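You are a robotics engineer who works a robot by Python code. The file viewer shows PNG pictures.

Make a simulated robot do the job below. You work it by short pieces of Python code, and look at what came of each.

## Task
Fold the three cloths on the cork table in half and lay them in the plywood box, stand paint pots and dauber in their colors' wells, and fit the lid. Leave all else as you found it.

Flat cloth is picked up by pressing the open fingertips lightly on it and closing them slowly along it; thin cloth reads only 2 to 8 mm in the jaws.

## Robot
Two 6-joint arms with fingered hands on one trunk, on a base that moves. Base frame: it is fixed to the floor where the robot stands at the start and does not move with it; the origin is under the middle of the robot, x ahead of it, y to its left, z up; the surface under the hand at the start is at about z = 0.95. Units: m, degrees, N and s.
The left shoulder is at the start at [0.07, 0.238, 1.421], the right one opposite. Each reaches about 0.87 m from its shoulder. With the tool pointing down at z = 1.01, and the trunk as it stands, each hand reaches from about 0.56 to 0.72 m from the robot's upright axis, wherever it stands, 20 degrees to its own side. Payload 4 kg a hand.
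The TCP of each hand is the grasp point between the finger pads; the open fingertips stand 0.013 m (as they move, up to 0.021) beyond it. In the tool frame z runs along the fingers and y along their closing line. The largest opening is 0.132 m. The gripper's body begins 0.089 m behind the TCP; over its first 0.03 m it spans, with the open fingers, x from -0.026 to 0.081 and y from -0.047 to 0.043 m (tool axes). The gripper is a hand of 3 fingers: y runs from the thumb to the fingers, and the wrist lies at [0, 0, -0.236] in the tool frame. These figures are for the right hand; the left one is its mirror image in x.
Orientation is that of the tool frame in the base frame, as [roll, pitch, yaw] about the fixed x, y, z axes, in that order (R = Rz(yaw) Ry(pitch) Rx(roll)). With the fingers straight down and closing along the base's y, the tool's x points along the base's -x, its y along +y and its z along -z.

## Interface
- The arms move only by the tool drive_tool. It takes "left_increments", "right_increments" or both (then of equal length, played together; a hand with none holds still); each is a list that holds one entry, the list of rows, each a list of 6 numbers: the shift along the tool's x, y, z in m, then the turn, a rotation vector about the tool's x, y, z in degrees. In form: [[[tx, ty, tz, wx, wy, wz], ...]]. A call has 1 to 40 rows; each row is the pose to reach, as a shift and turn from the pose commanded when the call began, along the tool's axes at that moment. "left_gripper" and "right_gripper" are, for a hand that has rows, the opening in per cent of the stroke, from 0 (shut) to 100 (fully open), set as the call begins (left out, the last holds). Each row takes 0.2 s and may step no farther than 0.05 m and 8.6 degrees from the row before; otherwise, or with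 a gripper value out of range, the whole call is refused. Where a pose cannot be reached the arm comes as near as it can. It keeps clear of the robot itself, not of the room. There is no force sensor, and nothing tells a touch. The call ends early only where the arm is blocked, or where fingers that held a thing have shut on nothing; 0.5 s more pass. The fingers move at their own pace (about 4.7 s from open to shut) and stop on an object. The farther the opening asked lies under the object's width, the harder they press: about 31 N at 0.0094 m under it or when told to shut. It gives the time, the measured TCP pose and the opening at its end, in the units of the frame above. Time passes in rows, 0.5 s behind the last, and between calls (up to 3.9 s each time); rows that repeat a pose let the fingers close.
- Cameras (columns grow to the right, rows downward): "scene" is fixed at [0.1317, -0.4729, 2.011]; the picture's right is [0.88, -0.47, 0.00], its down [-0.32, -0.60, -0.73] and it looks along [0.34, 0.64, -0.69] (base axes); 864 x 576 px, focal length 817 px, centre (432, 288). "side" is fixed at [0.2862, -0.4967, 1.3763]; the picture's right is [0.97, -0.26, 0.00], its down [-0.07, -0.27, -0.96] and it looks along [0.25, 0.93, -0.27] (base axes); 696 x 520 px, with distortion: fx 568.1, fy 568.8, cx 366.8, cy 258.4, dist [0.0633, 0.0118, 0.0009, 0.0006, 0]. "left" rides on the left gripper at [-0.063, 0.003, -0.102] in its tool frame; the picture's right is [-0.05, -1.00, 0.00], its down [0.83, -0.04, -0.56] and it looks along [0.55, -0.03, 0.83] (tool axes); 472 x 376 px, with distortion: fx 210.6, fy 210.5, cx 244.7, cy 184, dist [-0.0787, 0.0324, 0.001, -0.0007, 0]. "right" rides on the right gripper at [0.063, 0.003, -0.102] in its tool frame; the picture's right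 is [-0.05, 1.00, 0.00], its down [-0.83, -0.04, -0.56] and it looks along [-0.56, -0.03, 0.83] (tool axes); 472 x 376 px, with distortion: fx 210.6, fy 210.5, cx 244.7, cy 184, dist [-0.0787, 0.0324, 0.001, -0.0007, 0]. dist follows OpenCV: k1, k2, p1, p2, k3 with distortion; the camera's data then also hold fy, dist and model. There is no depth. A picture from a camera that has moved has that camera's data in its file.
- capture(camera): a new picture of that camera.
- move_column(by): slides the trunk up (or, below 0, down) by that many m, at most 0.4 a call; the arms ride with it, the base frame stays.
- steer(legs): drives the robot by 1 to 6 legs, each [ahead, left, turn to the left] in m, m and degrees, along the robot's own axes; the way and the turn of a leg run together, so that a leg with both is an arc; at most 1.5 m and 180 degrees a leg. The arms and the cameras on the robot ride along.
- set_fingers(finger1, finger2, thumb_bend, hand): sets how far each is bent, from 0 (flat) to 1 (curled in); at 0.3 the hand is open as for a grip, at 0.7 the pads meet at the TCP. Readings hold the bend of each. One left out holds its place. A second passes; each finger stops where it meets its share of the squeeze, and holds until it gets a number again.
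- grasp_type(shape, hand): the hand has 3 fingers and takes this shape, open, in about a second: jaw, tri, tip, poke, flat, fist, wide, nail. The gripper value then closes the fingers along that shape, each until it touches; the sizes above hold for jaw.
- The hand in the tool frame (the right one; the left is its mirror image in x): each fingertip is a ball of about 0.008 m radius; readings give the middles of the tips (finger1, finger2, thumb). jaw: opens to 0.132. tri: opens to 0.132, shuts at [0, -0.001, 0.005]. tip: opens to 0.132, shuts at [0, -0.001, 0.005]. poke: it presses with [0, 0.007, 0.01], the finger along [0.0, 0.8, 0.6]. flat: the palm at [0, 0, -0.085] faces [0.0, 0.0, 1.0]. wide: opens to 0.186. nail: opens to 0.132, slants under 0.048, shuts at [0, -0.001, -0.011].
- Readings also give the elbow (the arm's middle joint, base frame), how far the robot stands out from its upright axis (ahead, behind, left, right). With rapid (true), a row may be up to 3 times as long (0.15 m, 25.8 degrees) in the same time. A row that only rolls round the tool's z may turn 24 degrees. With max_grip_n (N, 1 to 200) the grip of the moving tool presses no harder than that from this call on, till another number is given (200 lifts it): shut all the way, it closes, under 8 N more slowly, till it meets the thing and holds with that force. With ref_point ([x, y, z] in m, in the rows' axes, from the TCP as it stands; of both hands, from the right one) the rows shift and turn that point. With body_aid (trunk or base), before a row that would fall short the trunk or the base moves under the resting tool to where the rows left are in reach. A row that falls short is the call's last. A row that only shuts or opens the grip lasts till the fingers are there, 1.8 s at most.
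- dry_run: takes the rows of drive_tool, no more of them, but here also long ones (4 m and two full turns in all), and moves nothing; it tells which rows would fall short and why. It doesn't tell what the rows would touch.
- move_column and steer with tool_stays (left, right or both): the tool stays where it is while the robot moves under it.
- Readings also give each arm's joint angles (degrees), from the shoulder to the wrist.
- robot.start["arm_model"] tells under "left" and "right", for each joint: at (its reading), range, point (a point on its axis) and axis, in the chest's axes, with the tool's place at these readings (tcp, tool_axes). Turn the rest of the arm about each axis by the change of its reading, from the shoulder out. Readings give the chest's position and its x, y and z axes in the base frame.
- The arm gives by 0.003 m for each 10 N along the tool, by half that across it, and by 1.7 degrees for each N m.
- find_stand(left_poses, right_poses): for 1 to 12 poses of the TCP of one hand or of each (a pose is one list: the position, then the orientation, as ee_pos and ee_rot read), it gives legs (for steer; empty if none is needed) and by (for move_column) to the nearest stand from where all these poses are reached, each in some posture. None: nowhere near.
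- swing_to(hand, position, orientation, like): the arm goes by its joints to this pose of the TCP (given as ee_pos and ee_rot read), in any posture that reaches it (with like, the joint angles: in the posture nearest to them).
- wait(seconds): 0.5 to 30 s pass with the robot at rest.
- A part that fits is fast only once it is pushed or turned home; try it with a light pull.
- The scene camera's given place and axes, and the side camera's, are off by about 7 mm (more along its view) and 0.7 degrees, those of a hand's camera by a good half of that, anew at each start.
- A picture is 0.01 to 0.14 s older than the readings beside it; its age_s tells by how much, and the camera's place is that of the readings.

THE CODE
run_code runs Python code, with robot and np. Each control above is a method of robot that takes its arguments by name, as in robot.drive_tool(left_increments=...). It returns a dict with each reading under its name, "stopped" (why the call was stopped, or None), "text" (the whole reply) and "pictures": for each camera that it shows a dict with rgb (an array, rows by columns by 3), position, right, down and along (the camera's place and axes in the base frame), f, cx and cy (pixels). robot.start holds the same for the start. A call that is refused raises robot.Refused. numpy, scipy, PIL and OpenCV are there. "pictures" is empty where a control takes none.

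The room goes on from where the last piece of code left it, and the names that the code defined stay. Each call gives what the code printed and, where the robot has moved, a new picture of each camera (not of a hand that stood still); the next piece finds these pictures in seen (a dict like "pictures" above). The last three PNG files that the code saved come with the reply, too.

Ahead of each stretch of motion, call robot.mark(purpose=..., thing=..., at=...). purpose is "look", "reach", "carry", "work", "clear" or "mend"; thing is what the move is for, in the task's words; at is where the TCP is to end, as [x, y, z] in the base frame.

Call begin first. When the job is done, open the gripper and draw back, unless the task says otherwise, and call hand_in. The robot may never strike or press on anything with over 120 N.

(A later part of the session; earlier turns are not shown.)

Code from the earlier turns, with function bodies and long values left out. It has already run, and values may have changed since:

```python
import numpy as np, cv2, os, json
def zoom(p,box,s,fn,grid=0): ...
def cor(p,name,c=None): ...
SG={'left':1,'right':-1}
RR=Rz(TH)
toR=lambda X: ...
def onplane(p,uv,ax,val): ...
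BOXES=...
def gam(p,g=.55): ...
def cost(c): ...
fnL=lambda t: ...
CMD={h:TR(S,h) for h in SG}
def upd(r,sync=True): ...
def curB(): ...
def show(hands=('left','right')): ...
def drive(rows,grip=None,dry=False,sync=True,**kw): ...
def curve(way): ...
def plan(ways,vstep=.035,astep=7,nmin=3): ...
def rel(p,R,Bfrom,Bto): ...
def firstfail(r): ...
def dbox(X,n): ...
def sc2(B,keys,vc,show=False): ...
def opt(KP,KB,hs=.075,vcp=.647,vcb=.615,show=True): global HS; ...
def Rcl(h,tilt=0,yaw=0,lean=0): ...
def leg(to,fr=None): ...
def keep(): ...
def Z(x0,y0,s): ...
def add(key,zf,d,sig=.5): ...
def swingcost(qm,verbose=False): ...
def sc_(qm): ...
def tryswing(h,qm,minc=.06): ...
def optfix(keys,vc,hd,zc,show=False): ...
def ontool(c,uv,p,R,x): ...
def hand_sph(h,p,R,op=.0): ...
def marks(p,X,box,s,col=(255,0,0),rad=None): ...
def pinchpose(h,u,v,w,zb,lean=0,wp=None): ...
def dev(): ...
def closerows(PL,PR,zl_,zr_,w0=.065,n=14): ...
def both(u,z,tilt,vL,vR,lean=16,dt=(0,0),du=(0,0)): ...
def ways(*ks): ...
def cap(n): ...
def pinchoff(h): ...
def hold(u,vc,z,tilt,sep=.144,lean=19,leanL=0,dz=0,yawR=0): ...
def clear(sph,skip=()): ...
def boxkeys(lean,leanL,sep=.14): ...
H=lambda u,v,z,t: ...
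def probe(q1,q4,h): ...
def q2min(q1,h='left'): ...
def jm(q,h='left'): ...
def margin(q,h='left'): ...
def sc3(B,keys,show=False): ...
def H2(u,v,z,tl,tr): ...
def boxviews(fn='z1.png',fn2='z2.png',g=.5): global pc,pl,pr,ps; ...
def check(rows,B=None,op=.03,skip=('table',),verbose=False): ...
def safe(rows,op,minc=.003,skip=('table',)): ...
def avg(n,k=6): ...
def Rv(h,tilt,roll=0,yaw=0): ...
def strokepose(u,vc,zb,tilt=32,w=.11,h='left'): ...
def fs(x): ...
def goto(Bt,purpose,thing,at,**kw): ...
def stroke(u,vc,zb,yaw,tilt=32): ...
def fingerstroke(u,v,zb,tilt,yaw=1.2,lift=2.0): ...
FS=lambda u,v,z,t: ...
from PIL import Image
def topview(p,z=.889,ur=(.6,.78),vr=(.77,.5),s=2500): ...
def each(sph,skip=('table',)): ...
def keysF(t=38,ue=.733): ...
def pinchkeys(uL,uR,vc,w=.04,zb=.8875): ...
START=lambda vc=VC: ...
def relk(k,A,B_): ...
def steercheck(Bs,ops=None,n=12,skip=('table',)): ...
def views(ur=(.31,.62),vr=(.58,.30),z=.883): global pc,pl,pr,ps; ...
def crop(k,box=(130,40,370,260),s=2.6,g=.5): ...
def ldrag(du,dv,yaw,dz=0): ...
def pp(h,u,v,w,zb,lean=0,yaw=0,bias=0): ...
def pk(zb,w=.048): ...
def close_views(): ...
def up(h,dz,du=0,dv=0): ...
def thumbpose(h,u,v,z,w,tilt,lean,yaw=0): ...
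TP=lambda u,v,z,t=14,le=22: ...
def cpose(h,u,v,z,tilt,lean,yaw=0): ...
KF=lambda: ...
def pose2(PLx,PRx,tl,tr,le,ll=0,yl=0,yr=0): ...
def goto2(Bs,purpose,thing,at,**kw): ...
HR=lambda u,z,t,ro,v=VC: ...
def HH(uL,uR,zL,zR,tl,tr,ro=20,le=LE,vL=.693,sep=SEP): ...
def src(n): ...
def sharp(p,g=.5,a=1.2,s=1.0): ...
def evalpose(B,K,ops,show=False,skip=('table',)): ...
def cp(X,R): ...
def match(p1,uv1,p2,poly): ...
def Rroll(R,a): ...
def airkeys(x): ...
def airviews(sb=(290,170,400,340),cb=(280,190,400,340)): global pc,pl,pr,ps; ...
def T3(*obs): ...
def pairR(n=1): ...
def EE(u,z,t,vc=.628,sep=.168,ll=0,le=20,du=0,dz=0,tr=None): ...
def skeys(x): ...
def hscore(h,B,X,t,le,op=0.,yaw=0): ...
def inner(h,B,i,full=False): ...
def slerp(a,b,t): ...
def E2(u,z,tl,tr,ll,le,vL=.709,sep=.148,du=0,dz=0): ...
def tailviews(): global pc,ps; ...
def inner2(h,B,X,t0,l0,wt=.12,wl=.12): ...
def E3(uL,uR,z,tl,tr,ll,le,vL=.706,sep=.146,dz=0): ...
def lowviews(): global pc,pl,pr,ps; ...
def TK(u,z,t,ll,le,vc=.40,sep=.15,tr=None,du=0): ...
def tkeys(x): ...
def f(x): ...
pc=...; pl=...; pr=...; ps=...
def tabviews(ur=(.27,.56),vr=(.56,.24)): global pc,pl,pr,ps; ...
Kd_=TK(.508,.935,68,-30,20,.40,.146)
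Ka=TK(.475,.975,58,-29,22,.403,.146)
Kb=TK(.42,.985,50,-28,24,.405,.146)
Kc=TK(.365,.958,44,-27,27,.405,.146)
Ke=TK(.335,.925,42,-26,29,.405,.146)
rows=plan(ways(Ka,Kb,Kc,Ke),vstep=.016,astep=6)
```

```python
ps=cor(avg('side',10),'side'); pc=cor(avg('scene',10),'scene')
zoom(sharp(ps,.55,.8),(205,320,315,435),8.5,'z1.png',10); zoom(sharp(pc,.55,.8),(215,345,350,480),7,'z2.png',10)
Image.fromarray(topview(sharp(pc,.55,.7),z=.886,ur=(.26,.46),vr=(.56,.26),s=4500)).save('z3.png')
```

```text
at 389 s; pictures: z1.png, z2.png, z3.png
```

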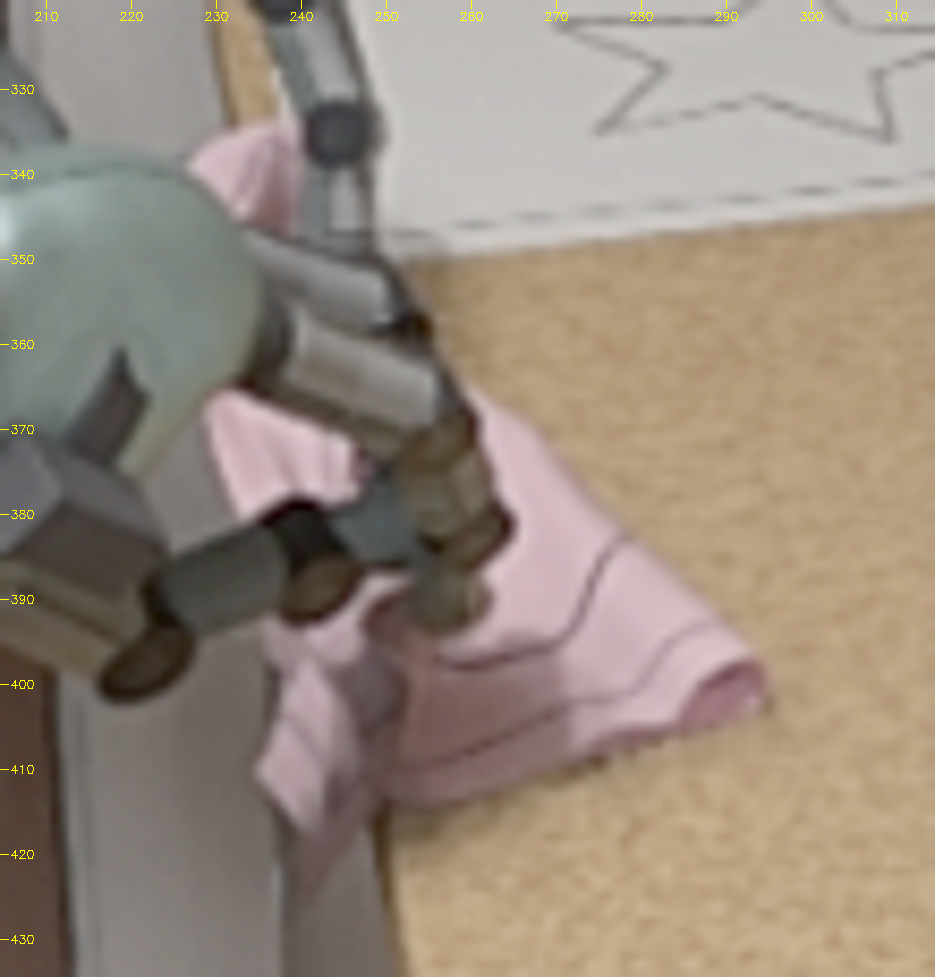

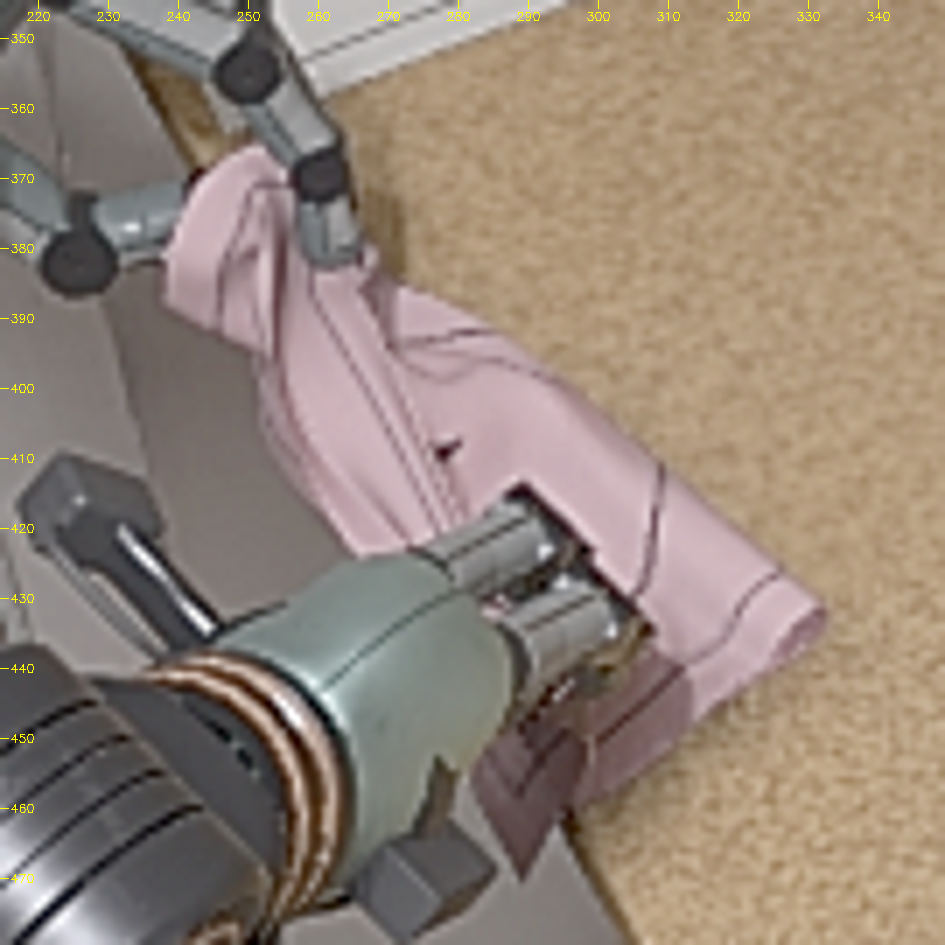

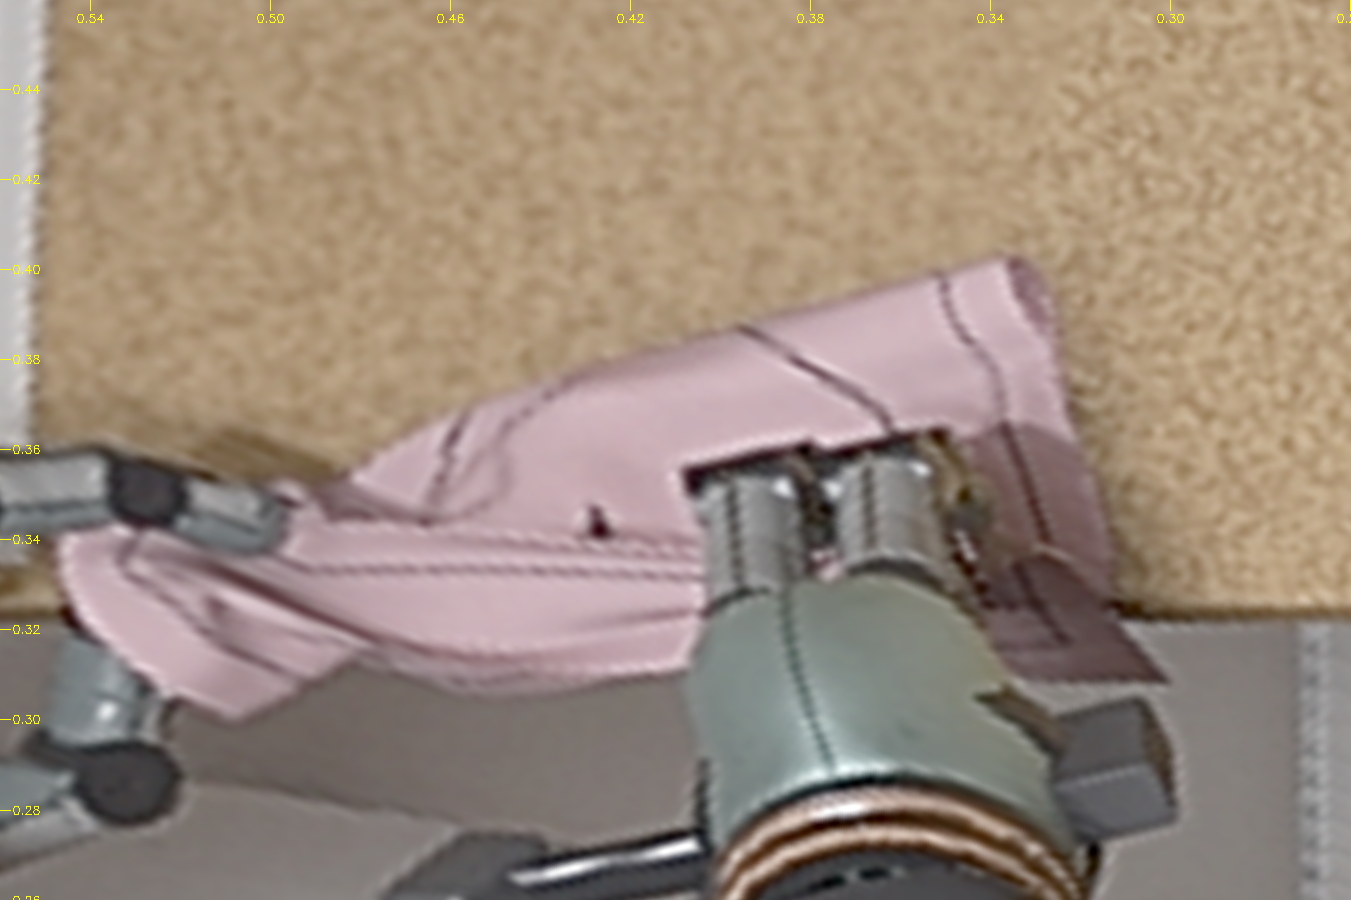

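```python
Ka=TK(.39,.962,48,-28,26,.405,.146); Kb=TK(.46,.952,58,-29,23,.403,.146); Kc=TK(.503,.928,67,-30,20,.40,.146)
rows=plan(ways(Ka,Kb,Kc),vstep=.018,astep=6)
if safe(rows,0.,minc=.005,skip=()):
    robot.mark(purpose='mend',thing='pink cloth',at=[float(v) for v in Kc['left'][0]])
    drive(rows,sync=False); dev(); tabviews()
```

```text
rows 14 {'left': [(0.0122, 'table', 'finger', 13), (18.4, 0, array([ 45.,   1.,  85.,  27., -88.,  -1.]))], 'right': [(0.0137, 'table', 'finger', 13), (3.3, 0, array([ 45., -16.,  81.,  13., -84.,  -0.]))]} between (0.0827, 'cam', 'cam', 13)
   left meas-cmd mm [ 1.7 -1.3 -0.5] deg [0.2 0.2 0. ] tips [[0.503, 0.4599, 0.9344], [0.5091, 0.4822, 0.9246], [0.5021, 0.4742, 0.9339]]
   right meas-cmd mm [-1.4 -0.8 -1.6] deg [-0.1  0.1 -0. ] tips [[0.5021, 0.3385, 0.9332], [0.5088, 0.3164, 0.9284], [0.499, 0.324, 0.9347]]
at 399 s; pictures: scene, right, left, side, z1.png, z2.png
```

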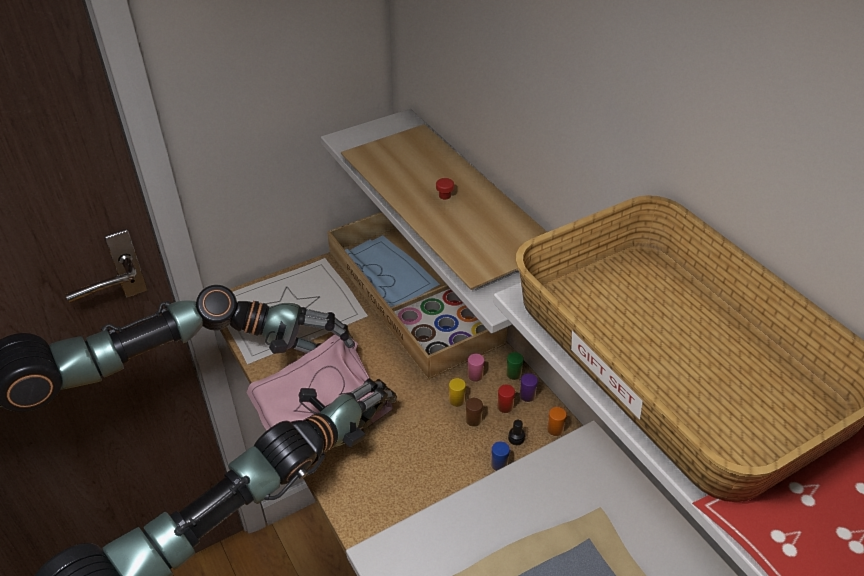

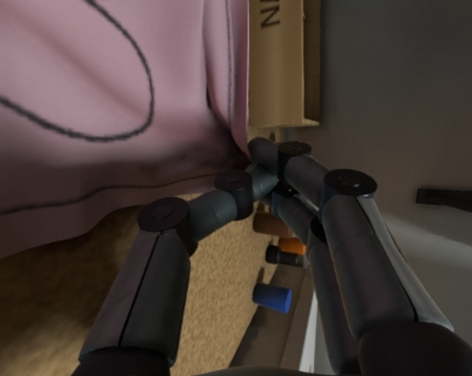

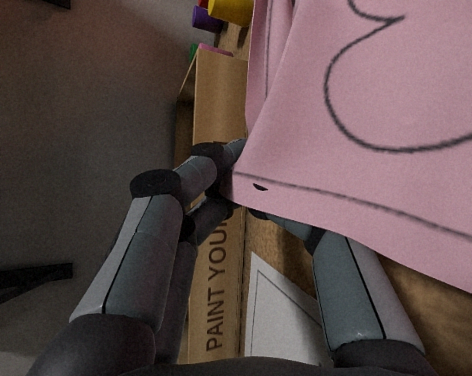

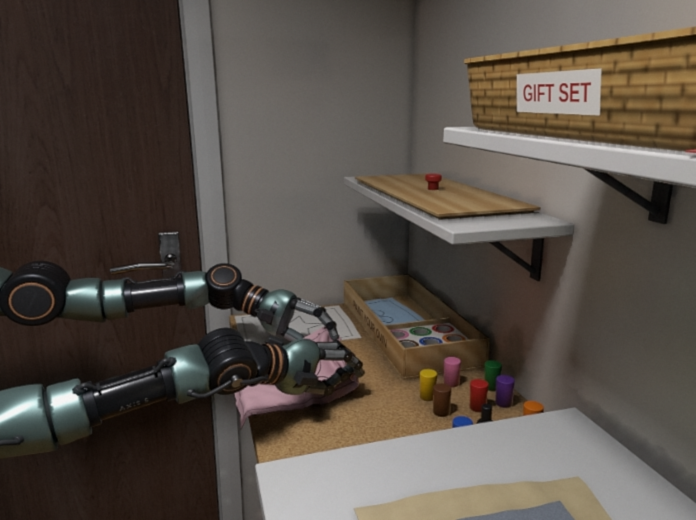

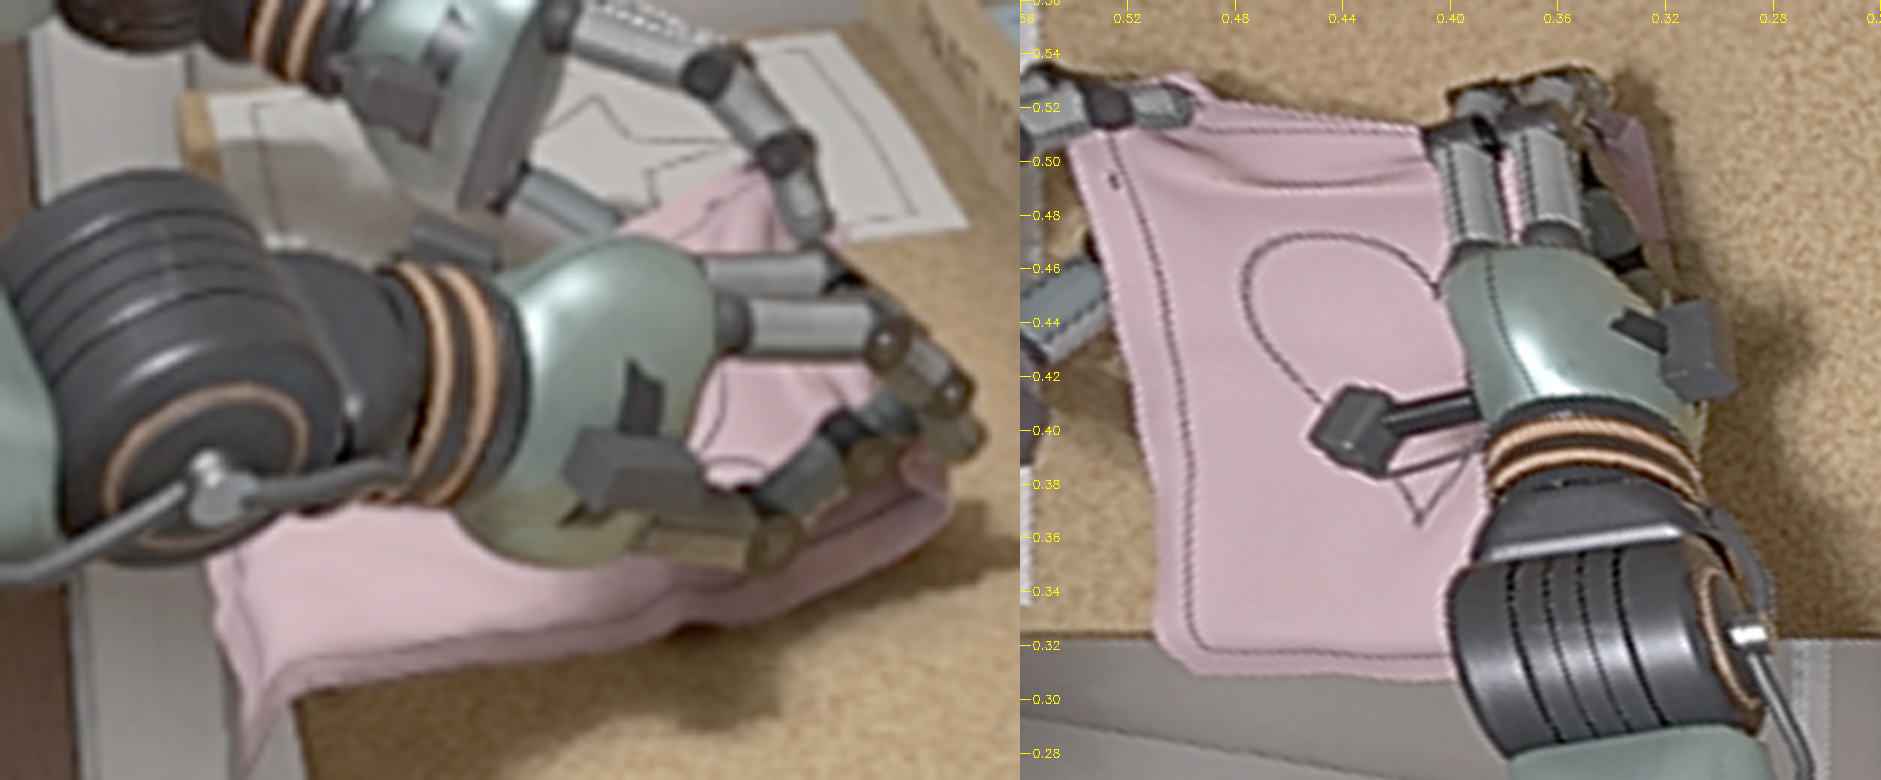

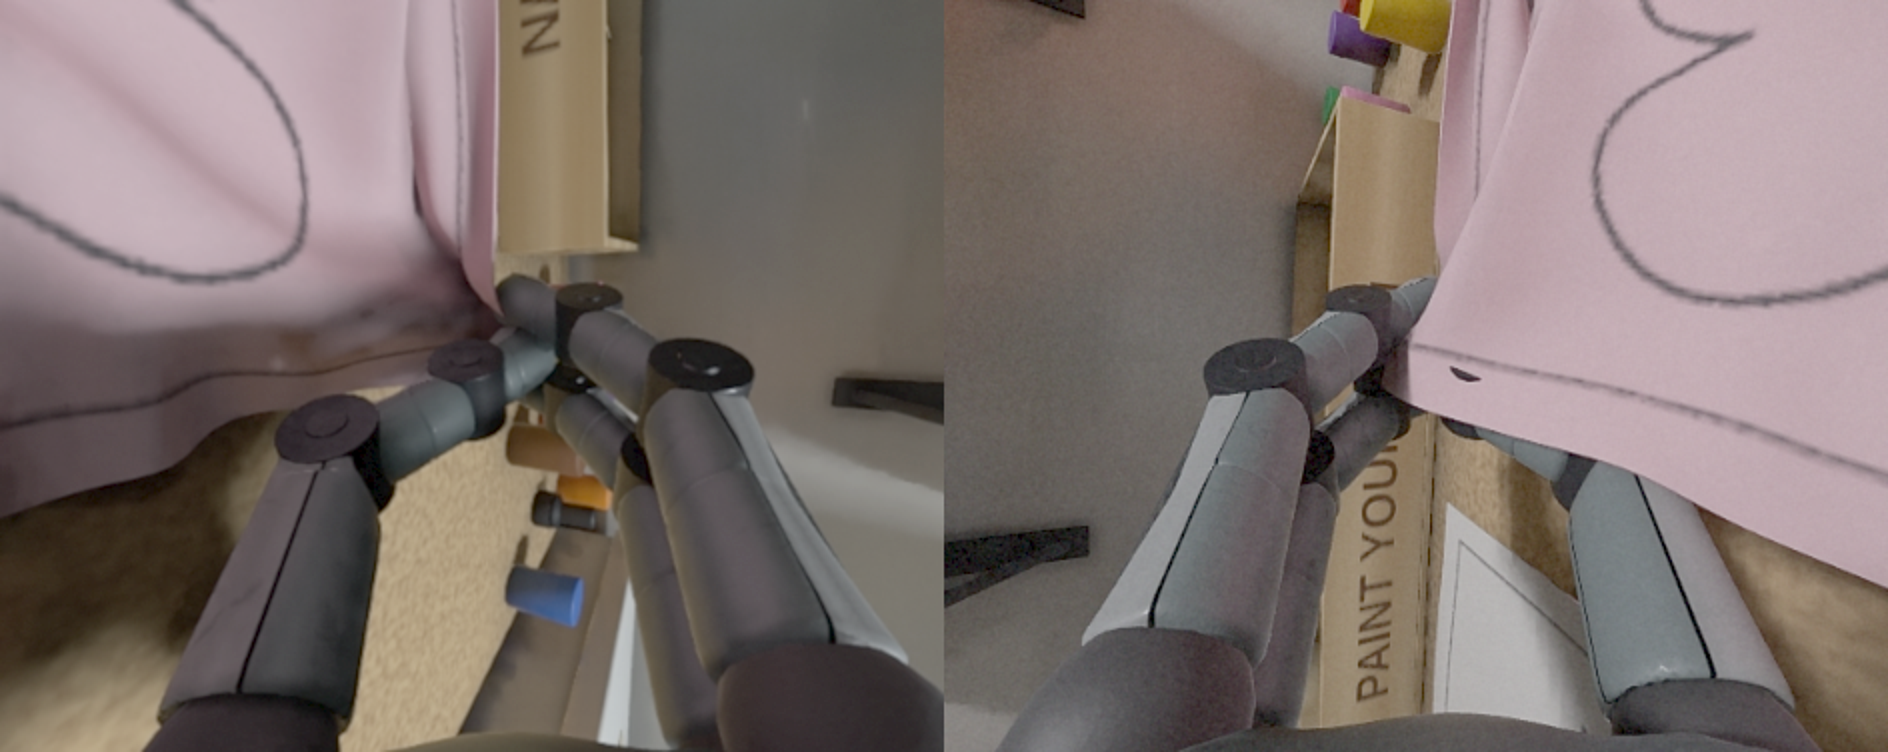

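```python
def TK2(uL,vL,zL,uR,vR,zR,t,ll,le,tr=None):
    return {'left':cp([uL,vL,zL],Rcl('left',t,0,ll)),'right':cp([uR,vR,zR],Rcl('right',t if tr is None else tr,0,le))}
k0=TK2(.503,.478,.934,.503,.325,.934,66,-30,20); k1=TK2(.495,.525,.945,.492,.305,.958,64,-26,22); k2=TK2(.40,.53,.972,.40,.30,.975,55,-18,28)
k3=TK2(.305,.505,.945,.305,.312,.945,46,-12,33); k4=TK2(.278,.495,.902,.278,.315,.902,46,-13,35)
r1=plan(ways(k0),vstep=.01,nmin=3); cs=dict(CMD); CMD.update(k0); r2=plan(ways(k1,k2,k3,k4),vstep=.024,astep=6); CMD.update(cs)
rows={h:r1[h]+r2[h] for h in SG}
ok=safe(rows,.04,minc=.003,skip=())
```

```text
rows 19 {'left': [(0.006, 'table', 'finger', 0), (7.4, 18, array([ 30.,  -7., 107.,   7., -91.,  -2.]))], 'right': [(0.0075, 'table', 'finger', 0), (1.3, 18, array([ 31., -14.,  98.,  21., -85.,  -6.]))]} between (0.0844, 'cam', 'cam', 0)
at 403 s; pictures: scene, side
```

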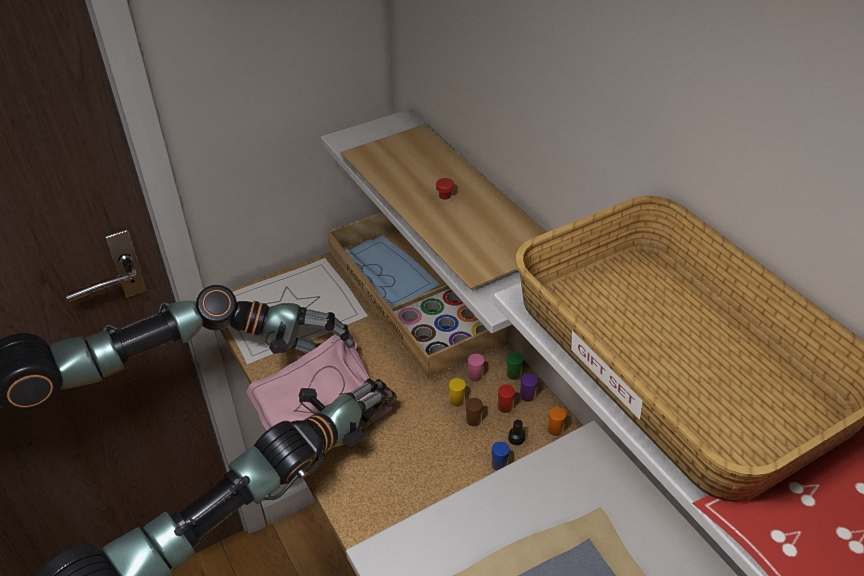

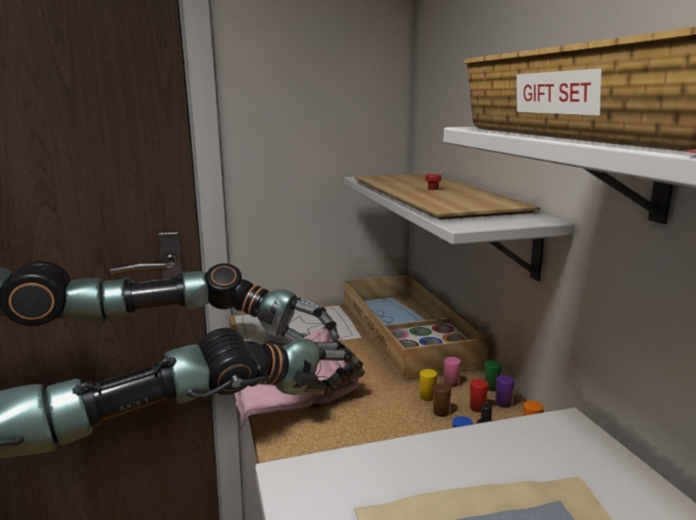

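```python
print(len(rows), ok)
show()
print(curB())
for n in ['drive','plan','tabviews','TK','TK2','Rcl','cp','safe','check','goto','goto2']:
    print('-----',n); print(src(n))
tabviews()
```

```text
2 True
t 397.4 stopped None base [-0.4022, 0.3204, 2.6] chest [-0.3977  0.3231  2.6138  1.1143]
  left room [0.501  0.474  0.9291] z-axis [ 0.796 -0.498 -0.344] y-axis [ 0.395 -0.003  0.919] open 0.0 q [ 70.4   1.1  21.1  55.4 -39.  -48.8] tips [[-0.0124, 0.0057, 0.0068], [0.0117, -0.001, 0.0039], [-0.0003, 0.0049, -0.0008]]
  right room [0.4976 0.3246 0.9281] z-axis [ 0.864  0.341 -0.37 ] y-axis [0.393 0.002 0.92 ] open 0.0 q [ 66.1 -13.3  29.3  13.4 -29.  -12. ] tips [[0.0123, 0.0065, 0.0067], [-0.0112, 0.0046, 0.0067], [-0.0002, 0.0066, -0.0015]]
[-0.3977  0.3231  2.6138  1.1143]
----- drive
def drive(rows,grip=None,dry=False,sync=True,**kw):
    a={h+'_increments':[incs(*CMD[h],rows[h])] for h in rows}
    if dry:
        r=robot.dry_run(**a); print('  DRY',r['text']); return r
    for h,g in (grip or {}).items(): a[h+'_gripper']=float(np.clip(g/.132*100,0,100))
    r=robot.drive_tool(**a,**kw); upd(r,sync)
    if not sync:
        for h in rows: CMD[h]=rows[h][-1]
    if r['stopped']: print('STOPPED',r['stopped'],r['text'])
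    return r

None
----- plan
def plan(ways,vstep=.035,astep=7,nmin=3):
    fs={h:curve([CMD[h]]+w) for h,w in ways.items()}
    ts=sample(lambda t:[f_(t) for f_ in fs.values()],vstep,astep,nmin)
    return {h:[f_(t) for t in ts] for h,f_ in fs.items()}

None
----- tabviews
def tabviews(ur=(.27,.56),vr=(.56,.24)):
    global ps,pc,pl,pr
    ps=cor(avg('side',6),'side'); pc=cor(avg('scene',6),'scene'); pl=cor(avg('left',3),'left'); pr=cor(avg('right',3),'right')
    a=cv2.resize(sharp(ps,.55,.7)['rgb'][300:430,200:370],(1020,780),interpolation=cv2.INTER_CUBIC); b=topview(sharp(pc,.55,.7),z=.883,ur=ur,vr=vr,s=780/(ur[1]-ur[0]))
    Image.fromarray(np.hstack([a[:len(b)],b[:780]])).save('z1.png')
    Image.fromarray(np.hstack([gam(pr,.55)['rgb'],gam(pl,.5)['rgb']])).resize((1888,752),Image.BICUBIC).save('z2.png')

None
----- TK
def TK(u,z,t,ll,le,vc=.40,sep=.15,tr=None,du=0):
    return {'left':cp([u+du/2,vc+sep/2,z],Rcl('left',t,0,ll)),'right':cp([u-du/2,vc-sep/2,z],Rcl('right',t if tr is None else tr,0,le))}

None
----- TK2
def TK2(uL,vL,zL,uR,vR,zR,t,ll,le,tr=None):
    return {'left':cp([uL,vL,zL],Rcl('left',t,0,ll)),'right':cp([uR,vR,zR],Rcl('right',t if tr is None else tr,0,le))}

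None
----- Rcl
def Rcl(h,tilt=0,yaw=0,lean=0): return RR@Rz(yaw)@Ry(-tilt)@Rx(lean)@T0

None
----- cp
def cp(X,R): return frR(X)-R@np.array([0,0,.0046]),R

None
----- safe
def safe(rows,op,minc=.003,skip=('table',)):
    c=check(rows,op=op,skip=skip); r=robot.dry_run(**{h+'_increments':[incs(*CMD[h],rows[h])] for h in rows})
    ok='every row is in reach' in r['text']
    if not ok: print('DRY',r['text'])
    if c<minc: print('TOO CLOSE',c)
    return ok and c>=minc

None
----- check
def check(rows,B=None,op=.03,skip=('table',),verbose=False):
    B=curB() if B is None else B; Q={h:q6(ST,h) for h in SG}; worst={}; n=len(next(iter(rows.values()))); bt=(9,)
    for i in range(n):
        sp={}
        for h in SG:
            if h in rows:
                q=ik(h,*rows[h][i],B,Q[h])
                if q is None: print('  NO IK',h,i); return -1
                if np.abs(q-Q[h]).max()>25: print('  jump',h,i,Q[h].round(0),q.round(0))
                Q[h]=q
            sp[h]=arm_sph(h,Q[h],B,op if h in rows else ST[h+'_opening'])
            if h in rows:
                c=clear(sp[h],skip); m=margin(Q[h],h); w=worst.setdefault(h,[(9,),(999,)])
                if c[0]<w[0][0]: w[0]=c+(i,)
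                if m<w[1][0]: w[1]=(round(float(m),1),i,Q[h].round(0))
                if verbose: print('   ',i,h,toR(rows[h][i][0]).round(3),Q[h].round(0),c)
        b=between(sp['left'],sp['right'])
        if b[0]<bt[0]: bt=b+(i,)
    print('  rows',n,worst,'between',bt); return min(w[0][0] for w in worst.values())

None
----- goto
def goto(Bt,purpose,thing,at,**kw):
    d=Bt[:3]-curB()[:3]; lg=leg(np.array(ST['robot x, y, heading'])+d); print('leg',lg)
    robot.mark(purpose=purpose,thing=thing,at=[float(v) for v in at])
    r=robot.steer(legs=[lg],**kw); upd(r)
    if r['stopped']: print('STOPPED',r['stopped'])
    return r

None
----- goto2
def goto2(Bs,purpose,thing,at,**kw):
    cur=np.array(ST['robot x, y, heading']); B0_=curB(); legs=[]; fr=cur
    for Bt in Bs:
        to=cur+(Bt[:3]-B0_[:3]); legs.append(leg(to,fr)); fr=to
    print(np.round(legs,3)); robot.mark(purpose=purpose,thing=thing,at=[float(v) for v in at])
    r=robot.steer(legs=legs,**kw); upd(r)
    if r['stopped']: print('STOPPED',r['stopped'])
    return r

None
at 408 s; pictures: z1.png, z2.png
```

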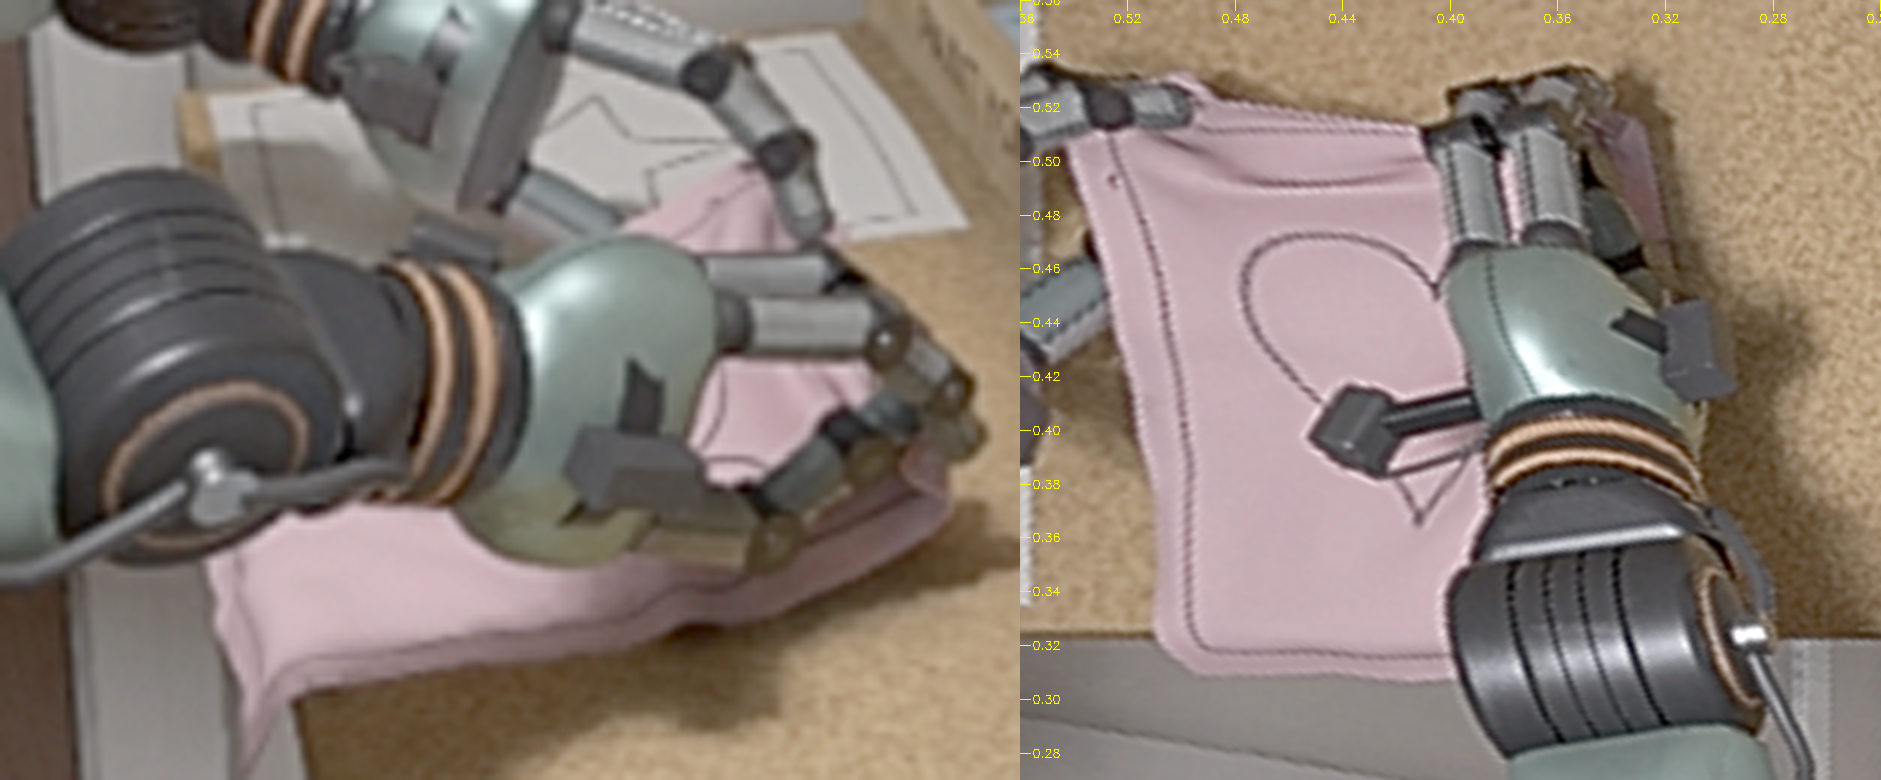

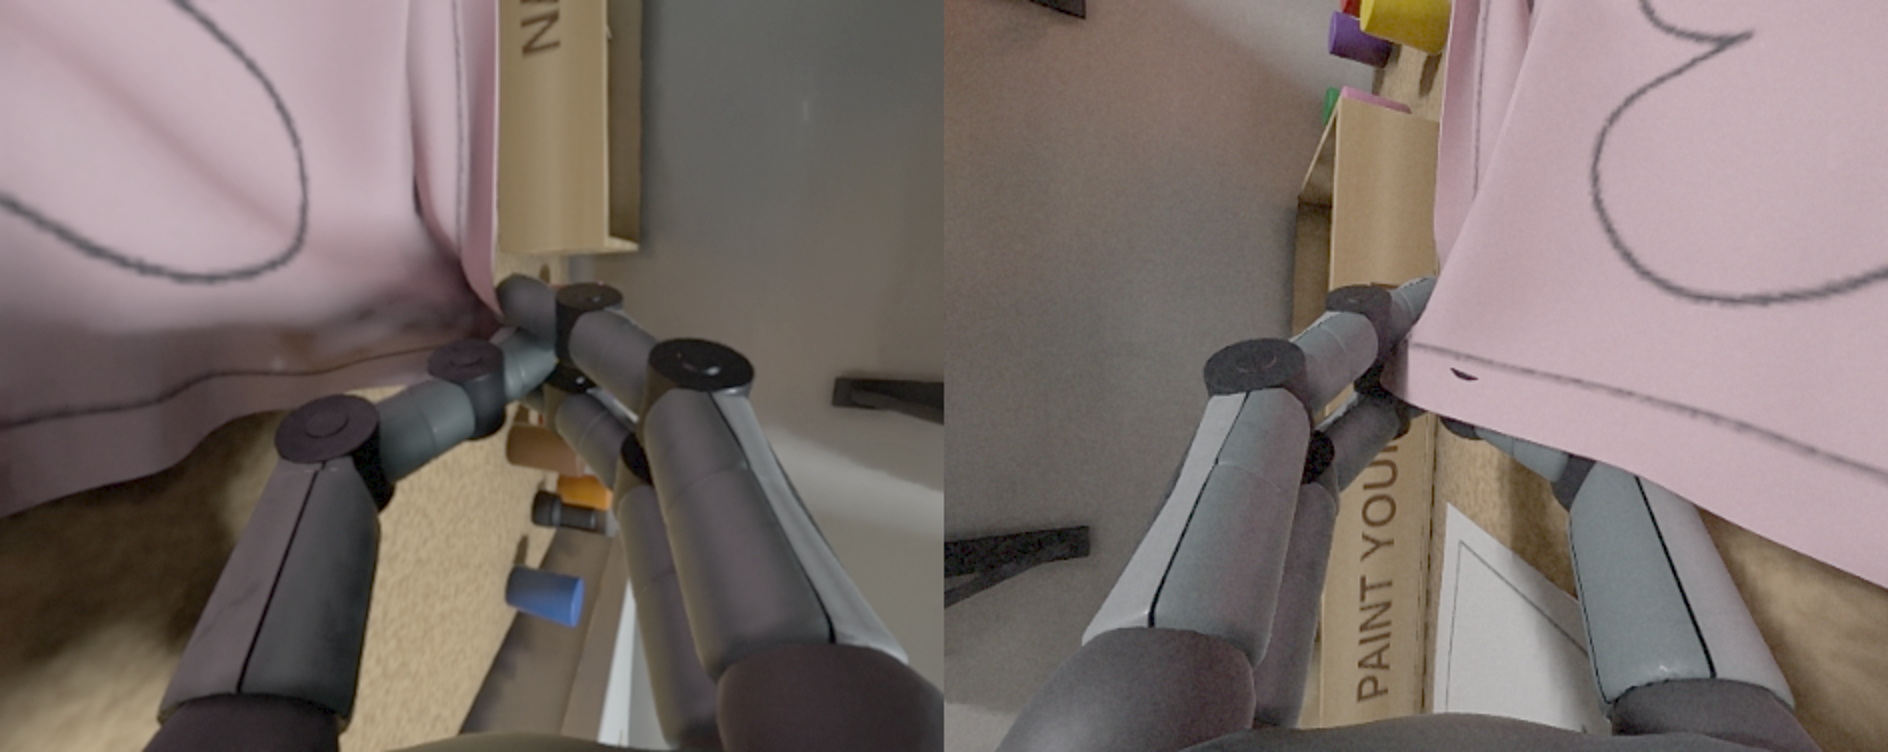

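```python
for h in rows:
    print(h)
    for p,R in rows[h]: print('  ',toR(p).round(3),(RR.T@R[:,2]).round(2),(RR.T@R[:,1]).round(2))
print(safe(rows,.04))
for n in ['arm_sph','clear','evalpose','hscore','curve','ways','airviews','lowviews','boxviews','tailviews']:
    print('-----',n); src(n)
print(BOXES)
```

```text
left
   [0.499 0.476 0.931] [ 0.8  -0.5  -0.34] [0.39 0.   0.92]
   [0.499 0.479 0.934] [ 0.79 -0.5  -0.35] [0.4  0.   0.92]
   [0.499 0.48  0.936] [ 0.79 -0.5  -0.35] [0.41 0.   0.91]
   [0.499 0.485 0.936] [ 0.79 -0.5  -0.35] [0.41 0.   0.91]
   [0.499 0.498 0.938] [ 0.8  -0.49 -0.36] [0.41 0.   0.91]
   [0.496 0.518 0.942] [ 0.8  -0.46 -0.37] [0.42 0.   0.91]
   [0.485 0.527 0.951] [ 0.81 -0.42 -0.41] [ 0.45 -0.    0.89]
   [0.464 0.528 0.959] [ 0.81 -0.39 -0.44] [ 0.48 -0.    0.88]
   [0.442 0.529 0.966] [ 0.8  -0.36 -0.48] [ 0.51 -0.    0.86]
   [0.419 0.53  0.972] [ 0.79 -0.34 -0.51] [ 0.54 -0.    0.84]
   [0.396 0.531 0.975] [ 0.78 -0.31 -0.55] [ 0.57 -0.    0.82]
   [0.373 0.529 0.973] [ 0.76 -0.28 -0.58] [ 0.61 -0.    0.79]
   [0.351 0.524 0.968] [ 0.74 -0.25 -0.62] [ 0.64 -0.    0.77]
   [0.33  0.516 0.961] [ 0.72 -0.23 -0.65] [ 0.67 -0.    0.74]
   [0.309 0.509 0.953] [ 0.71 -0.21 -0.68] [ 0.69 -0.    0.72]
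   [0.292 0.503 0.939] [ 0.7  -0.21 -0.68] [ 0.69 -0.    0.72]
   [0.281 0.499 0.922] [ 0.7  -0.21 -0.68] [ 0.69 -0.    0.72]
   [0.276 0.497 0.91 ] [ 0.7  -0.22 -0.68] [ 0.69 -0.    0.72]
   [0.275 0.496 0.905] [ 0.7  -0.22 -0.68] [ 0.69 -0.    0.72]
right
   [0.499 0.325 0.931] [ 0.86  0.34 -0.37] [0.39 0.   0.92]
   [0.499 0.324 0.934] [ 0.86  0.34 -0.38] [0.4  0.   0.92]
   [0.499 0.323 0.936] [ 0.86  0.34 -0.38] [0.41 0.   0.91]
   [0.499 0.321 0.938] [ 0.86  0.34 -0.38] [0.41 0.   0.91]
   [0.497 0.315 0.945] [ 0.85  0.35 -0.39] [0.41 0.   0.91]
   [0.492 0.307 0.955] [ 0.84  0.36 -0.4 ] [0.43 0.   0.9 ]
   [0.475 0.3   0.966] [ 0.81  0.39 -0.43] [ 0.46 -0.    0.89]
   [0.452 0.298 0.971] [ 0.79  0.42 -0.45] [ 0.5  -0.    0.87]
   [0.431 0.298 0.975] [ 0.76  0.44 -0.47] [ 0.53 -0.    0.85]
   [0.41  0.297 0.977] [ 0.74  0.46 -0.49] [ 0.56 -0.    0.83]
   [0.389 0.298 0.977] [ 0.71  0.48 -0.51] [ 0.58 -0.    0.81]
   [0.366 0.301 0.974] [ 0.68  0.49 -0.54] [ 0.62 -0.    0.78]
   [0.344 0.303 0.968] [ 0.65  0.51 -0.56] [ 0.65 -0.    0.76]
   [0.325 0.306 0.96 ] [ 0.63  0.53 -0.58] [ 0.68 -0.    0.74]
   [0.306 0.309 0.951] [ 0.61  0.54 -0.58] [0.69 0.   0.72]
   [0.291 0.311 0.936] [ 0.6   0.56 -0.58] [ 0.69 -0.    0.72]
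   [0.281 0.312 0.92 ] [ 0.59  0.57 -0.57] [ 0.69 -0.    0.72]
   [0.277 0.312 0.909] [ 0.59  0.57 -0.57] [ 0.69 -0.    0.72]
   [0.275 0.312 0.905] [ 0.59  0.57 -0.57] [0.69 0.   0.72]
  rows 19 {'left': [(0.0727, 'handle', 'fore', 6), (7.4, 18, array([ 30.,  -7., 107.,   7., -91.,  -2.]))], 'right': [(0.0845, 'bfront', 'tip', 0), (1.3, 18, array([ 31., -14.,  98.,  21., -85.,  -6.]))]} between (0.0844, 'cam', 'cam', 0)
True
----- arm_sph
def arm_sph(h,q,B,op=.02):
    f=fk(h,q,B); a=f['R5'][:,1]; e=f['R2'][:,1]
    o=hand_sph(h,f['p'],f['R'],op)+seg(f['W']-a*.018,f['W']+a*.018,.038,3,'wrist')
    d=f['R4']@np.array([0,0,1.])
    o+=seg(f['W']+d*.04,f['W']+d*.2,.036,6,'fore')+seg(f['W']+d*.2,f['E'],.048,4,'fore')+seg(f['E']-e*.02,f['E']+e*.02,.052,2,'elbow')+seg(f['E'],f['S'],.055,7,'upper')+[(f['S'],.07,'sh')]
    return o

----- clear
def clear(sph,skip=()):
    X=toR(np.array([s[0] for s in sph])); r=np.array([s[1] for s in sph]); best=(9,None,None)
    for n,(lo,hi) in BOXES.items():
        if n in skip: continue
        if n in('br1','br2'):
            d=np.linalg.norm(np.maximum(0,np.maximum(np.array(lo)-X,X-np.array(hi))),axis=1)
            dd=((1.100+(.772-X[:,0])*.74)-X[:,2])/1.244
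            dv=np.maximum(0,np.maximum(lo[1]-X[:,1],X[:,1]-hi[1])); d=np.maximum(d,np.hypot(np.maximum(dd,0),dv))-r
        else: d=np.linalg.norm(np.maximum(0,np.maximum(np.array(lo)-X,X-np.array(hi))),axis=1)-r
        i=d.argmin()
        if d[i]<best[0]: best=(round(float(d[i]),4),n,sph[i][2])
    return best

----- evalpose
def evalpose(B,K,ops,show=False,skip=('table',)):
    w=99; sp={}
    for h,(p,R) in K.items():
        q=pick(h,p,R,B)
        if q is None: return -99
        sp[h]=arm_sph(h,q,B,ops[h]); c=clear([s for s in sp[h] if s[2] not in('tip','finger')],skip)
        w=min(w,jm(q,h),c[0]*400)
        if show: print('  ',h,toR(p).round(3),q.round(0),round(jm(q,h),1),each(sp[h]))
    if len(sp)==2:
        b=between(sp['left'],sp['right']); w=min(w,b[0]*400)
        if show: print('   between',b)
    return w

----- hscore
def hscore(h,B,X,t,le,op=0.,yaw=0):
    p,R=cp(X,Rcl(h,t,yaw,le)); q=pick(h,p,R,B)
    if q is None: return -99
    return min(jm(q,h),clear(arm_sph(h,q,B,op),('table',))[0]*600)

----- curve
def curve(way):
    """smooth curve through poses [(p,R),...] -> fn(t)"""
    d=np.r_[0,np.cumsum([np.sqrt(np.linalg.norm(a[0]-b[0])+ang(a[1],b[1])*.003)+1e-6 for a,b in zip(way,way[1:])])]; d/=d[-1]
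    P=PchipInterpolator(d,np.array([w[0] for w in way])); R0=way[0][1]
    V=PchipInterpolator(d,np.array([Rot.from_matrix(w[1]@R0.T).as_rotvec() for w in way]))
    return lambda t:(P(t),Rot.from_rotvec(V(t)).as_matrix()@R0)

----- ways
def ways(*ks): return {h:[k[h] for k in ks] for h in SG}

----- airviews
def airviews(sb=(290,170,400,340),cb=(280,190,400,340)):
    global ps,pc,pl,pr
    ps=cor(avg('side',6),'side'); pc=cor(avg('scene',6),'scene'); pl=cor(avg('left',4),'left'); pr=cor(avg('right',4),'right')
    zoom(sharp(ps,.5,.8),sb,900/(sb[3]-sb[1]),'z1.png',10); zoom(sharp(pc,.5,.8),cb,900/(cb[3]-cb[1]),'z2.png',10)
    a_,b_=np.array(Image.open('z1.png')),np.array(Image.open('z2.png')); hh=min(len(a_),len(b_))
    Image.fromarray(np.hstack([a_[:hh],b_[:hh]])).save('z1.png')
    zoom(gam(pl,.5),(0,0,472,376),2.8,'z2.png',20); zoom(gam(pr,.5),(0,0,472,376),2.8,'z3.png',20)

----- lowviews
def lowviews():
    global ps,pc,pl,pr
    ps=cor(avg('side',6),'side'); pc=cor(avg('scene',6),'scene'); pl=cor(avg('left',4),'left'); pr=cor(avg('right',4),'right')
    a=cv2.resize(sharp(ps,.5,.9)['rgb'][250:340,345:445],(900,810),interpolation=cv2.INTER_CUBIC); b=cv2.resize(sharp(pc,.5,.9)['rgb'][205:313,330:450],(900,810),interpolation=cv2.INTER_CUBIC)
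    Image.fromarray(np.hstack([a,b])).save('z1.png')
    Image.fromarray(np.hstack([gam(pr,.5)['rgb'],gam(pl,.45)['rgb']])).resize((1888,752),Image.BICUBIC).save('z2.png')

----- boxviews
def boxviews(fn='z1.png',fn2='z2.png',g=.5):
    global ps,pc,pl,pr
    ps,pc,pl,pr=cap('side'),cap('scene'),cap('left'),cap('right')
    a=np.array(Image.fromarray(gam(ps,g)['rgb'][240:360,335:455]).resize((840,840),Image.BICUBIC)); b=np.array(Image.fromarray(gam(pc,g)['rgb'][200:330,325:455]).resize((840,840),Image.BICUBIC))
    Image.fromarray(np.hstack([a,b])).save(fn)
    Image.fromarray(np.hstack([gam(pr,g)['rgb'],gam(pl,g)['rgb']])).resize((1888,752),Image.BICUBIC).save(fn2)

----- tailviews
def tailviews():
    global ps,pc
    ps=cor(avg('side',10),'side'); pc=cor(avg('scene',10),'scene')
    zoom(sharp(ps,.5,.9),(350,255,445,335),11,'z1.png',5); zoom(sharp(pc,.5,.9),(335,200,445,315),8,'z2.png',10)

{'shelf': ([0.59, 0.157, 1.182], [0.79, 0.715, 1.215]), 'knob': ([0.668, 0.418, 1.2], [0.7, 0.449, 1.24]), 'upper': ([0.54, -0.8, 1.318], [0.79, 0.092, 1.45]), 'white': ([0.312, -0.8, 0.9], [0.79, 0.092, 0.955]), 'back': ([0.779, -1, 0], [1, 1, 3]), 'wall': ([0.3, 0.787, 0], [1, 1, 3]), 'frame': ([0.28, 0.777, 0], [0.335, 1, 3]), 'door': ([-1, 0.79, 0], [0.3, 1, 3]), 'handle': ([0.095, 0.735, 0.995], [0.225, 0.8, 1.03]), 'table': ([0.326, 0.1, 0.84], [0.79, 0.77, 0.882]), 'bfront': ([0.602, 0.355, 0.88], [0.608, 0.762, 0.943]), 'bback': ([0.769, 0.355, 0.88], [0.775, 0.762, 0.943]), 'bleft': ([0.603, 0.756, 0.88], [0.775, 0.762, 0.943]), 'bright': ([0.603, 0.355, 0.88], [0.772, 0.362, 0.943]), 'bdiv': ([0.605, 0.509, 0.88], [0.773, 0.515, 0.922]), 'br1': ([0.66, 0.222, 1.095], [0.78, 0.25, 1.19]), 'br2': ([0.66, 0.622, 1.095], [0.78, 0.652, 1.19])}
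at 412 s; pictures: scene, side
```

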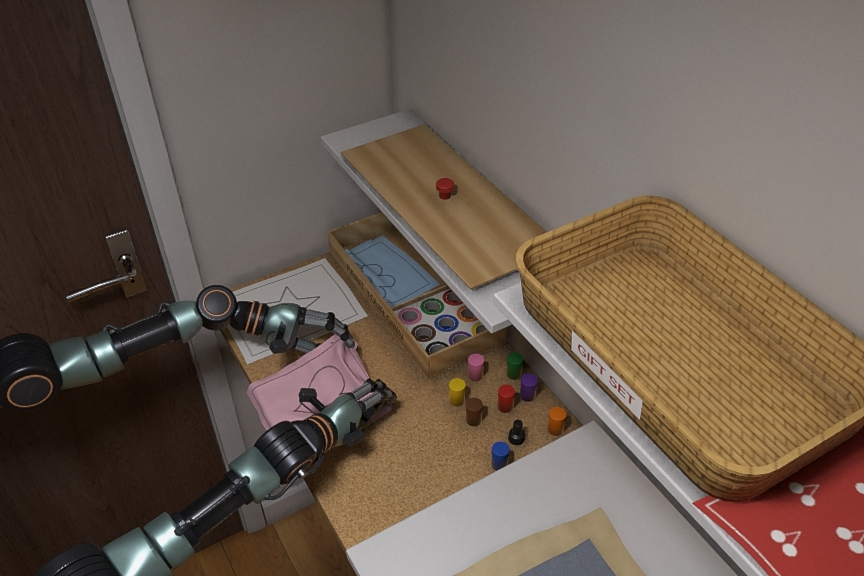

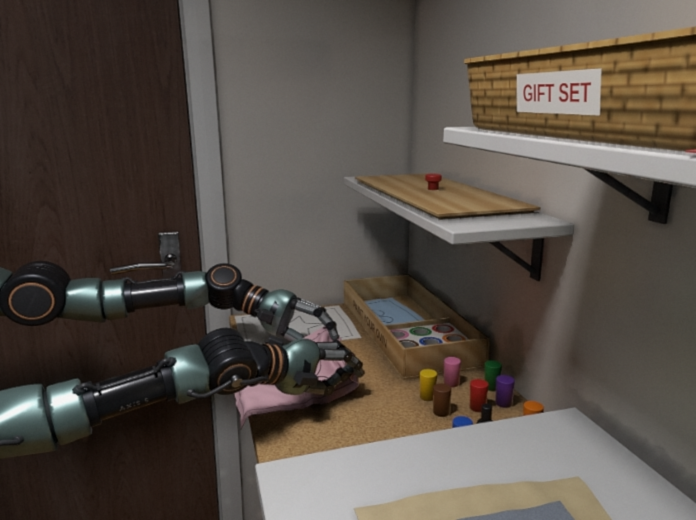

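```python
robot.mark(purpose='reach',thing='pink cloth',at=[float(v) for v in rows['left'][-1][0]])
r=drive(rows,grip={'left':.04,'right':.04},sync=False)
show(); tabviews()
```

```text
t 416.7 stopped None base [-0.4021, 0.3204, 2.6] chest [-0.3991  0.3229  2.6135  1.1143]
  left room [0.2736 0.4947 0.9053] z-axis [ 0.702 -0.226 -0.675] y-axis [ 0.693 -0.003  0.721] open 0.0413 q [ 30.5  -6.8 106.7   6.7 -91.3  -2. ] tips [[-0.0121, 0.0283, 0.0055], [0.0127, 0.0275, 0.0056], [0.0, -0.0302, 0.0037]]
  right room [0.2742 0.3117 0.9045] z-axis [ 0.593  0.572 -0.566] y-axis [ 0.692 -0.004  0.722] open 0.0419 q [ 31.  -13.9  98.5  21.4 -85.   -5.5] tips [[0.0117, 0.0295, 0.0049], [-0.0121, 0.0277, 0.0039], [0.0007, -0.0289, 0.0044]]
at 417 s; pictures: scene, right, left, side, z1.png, z2.png
```

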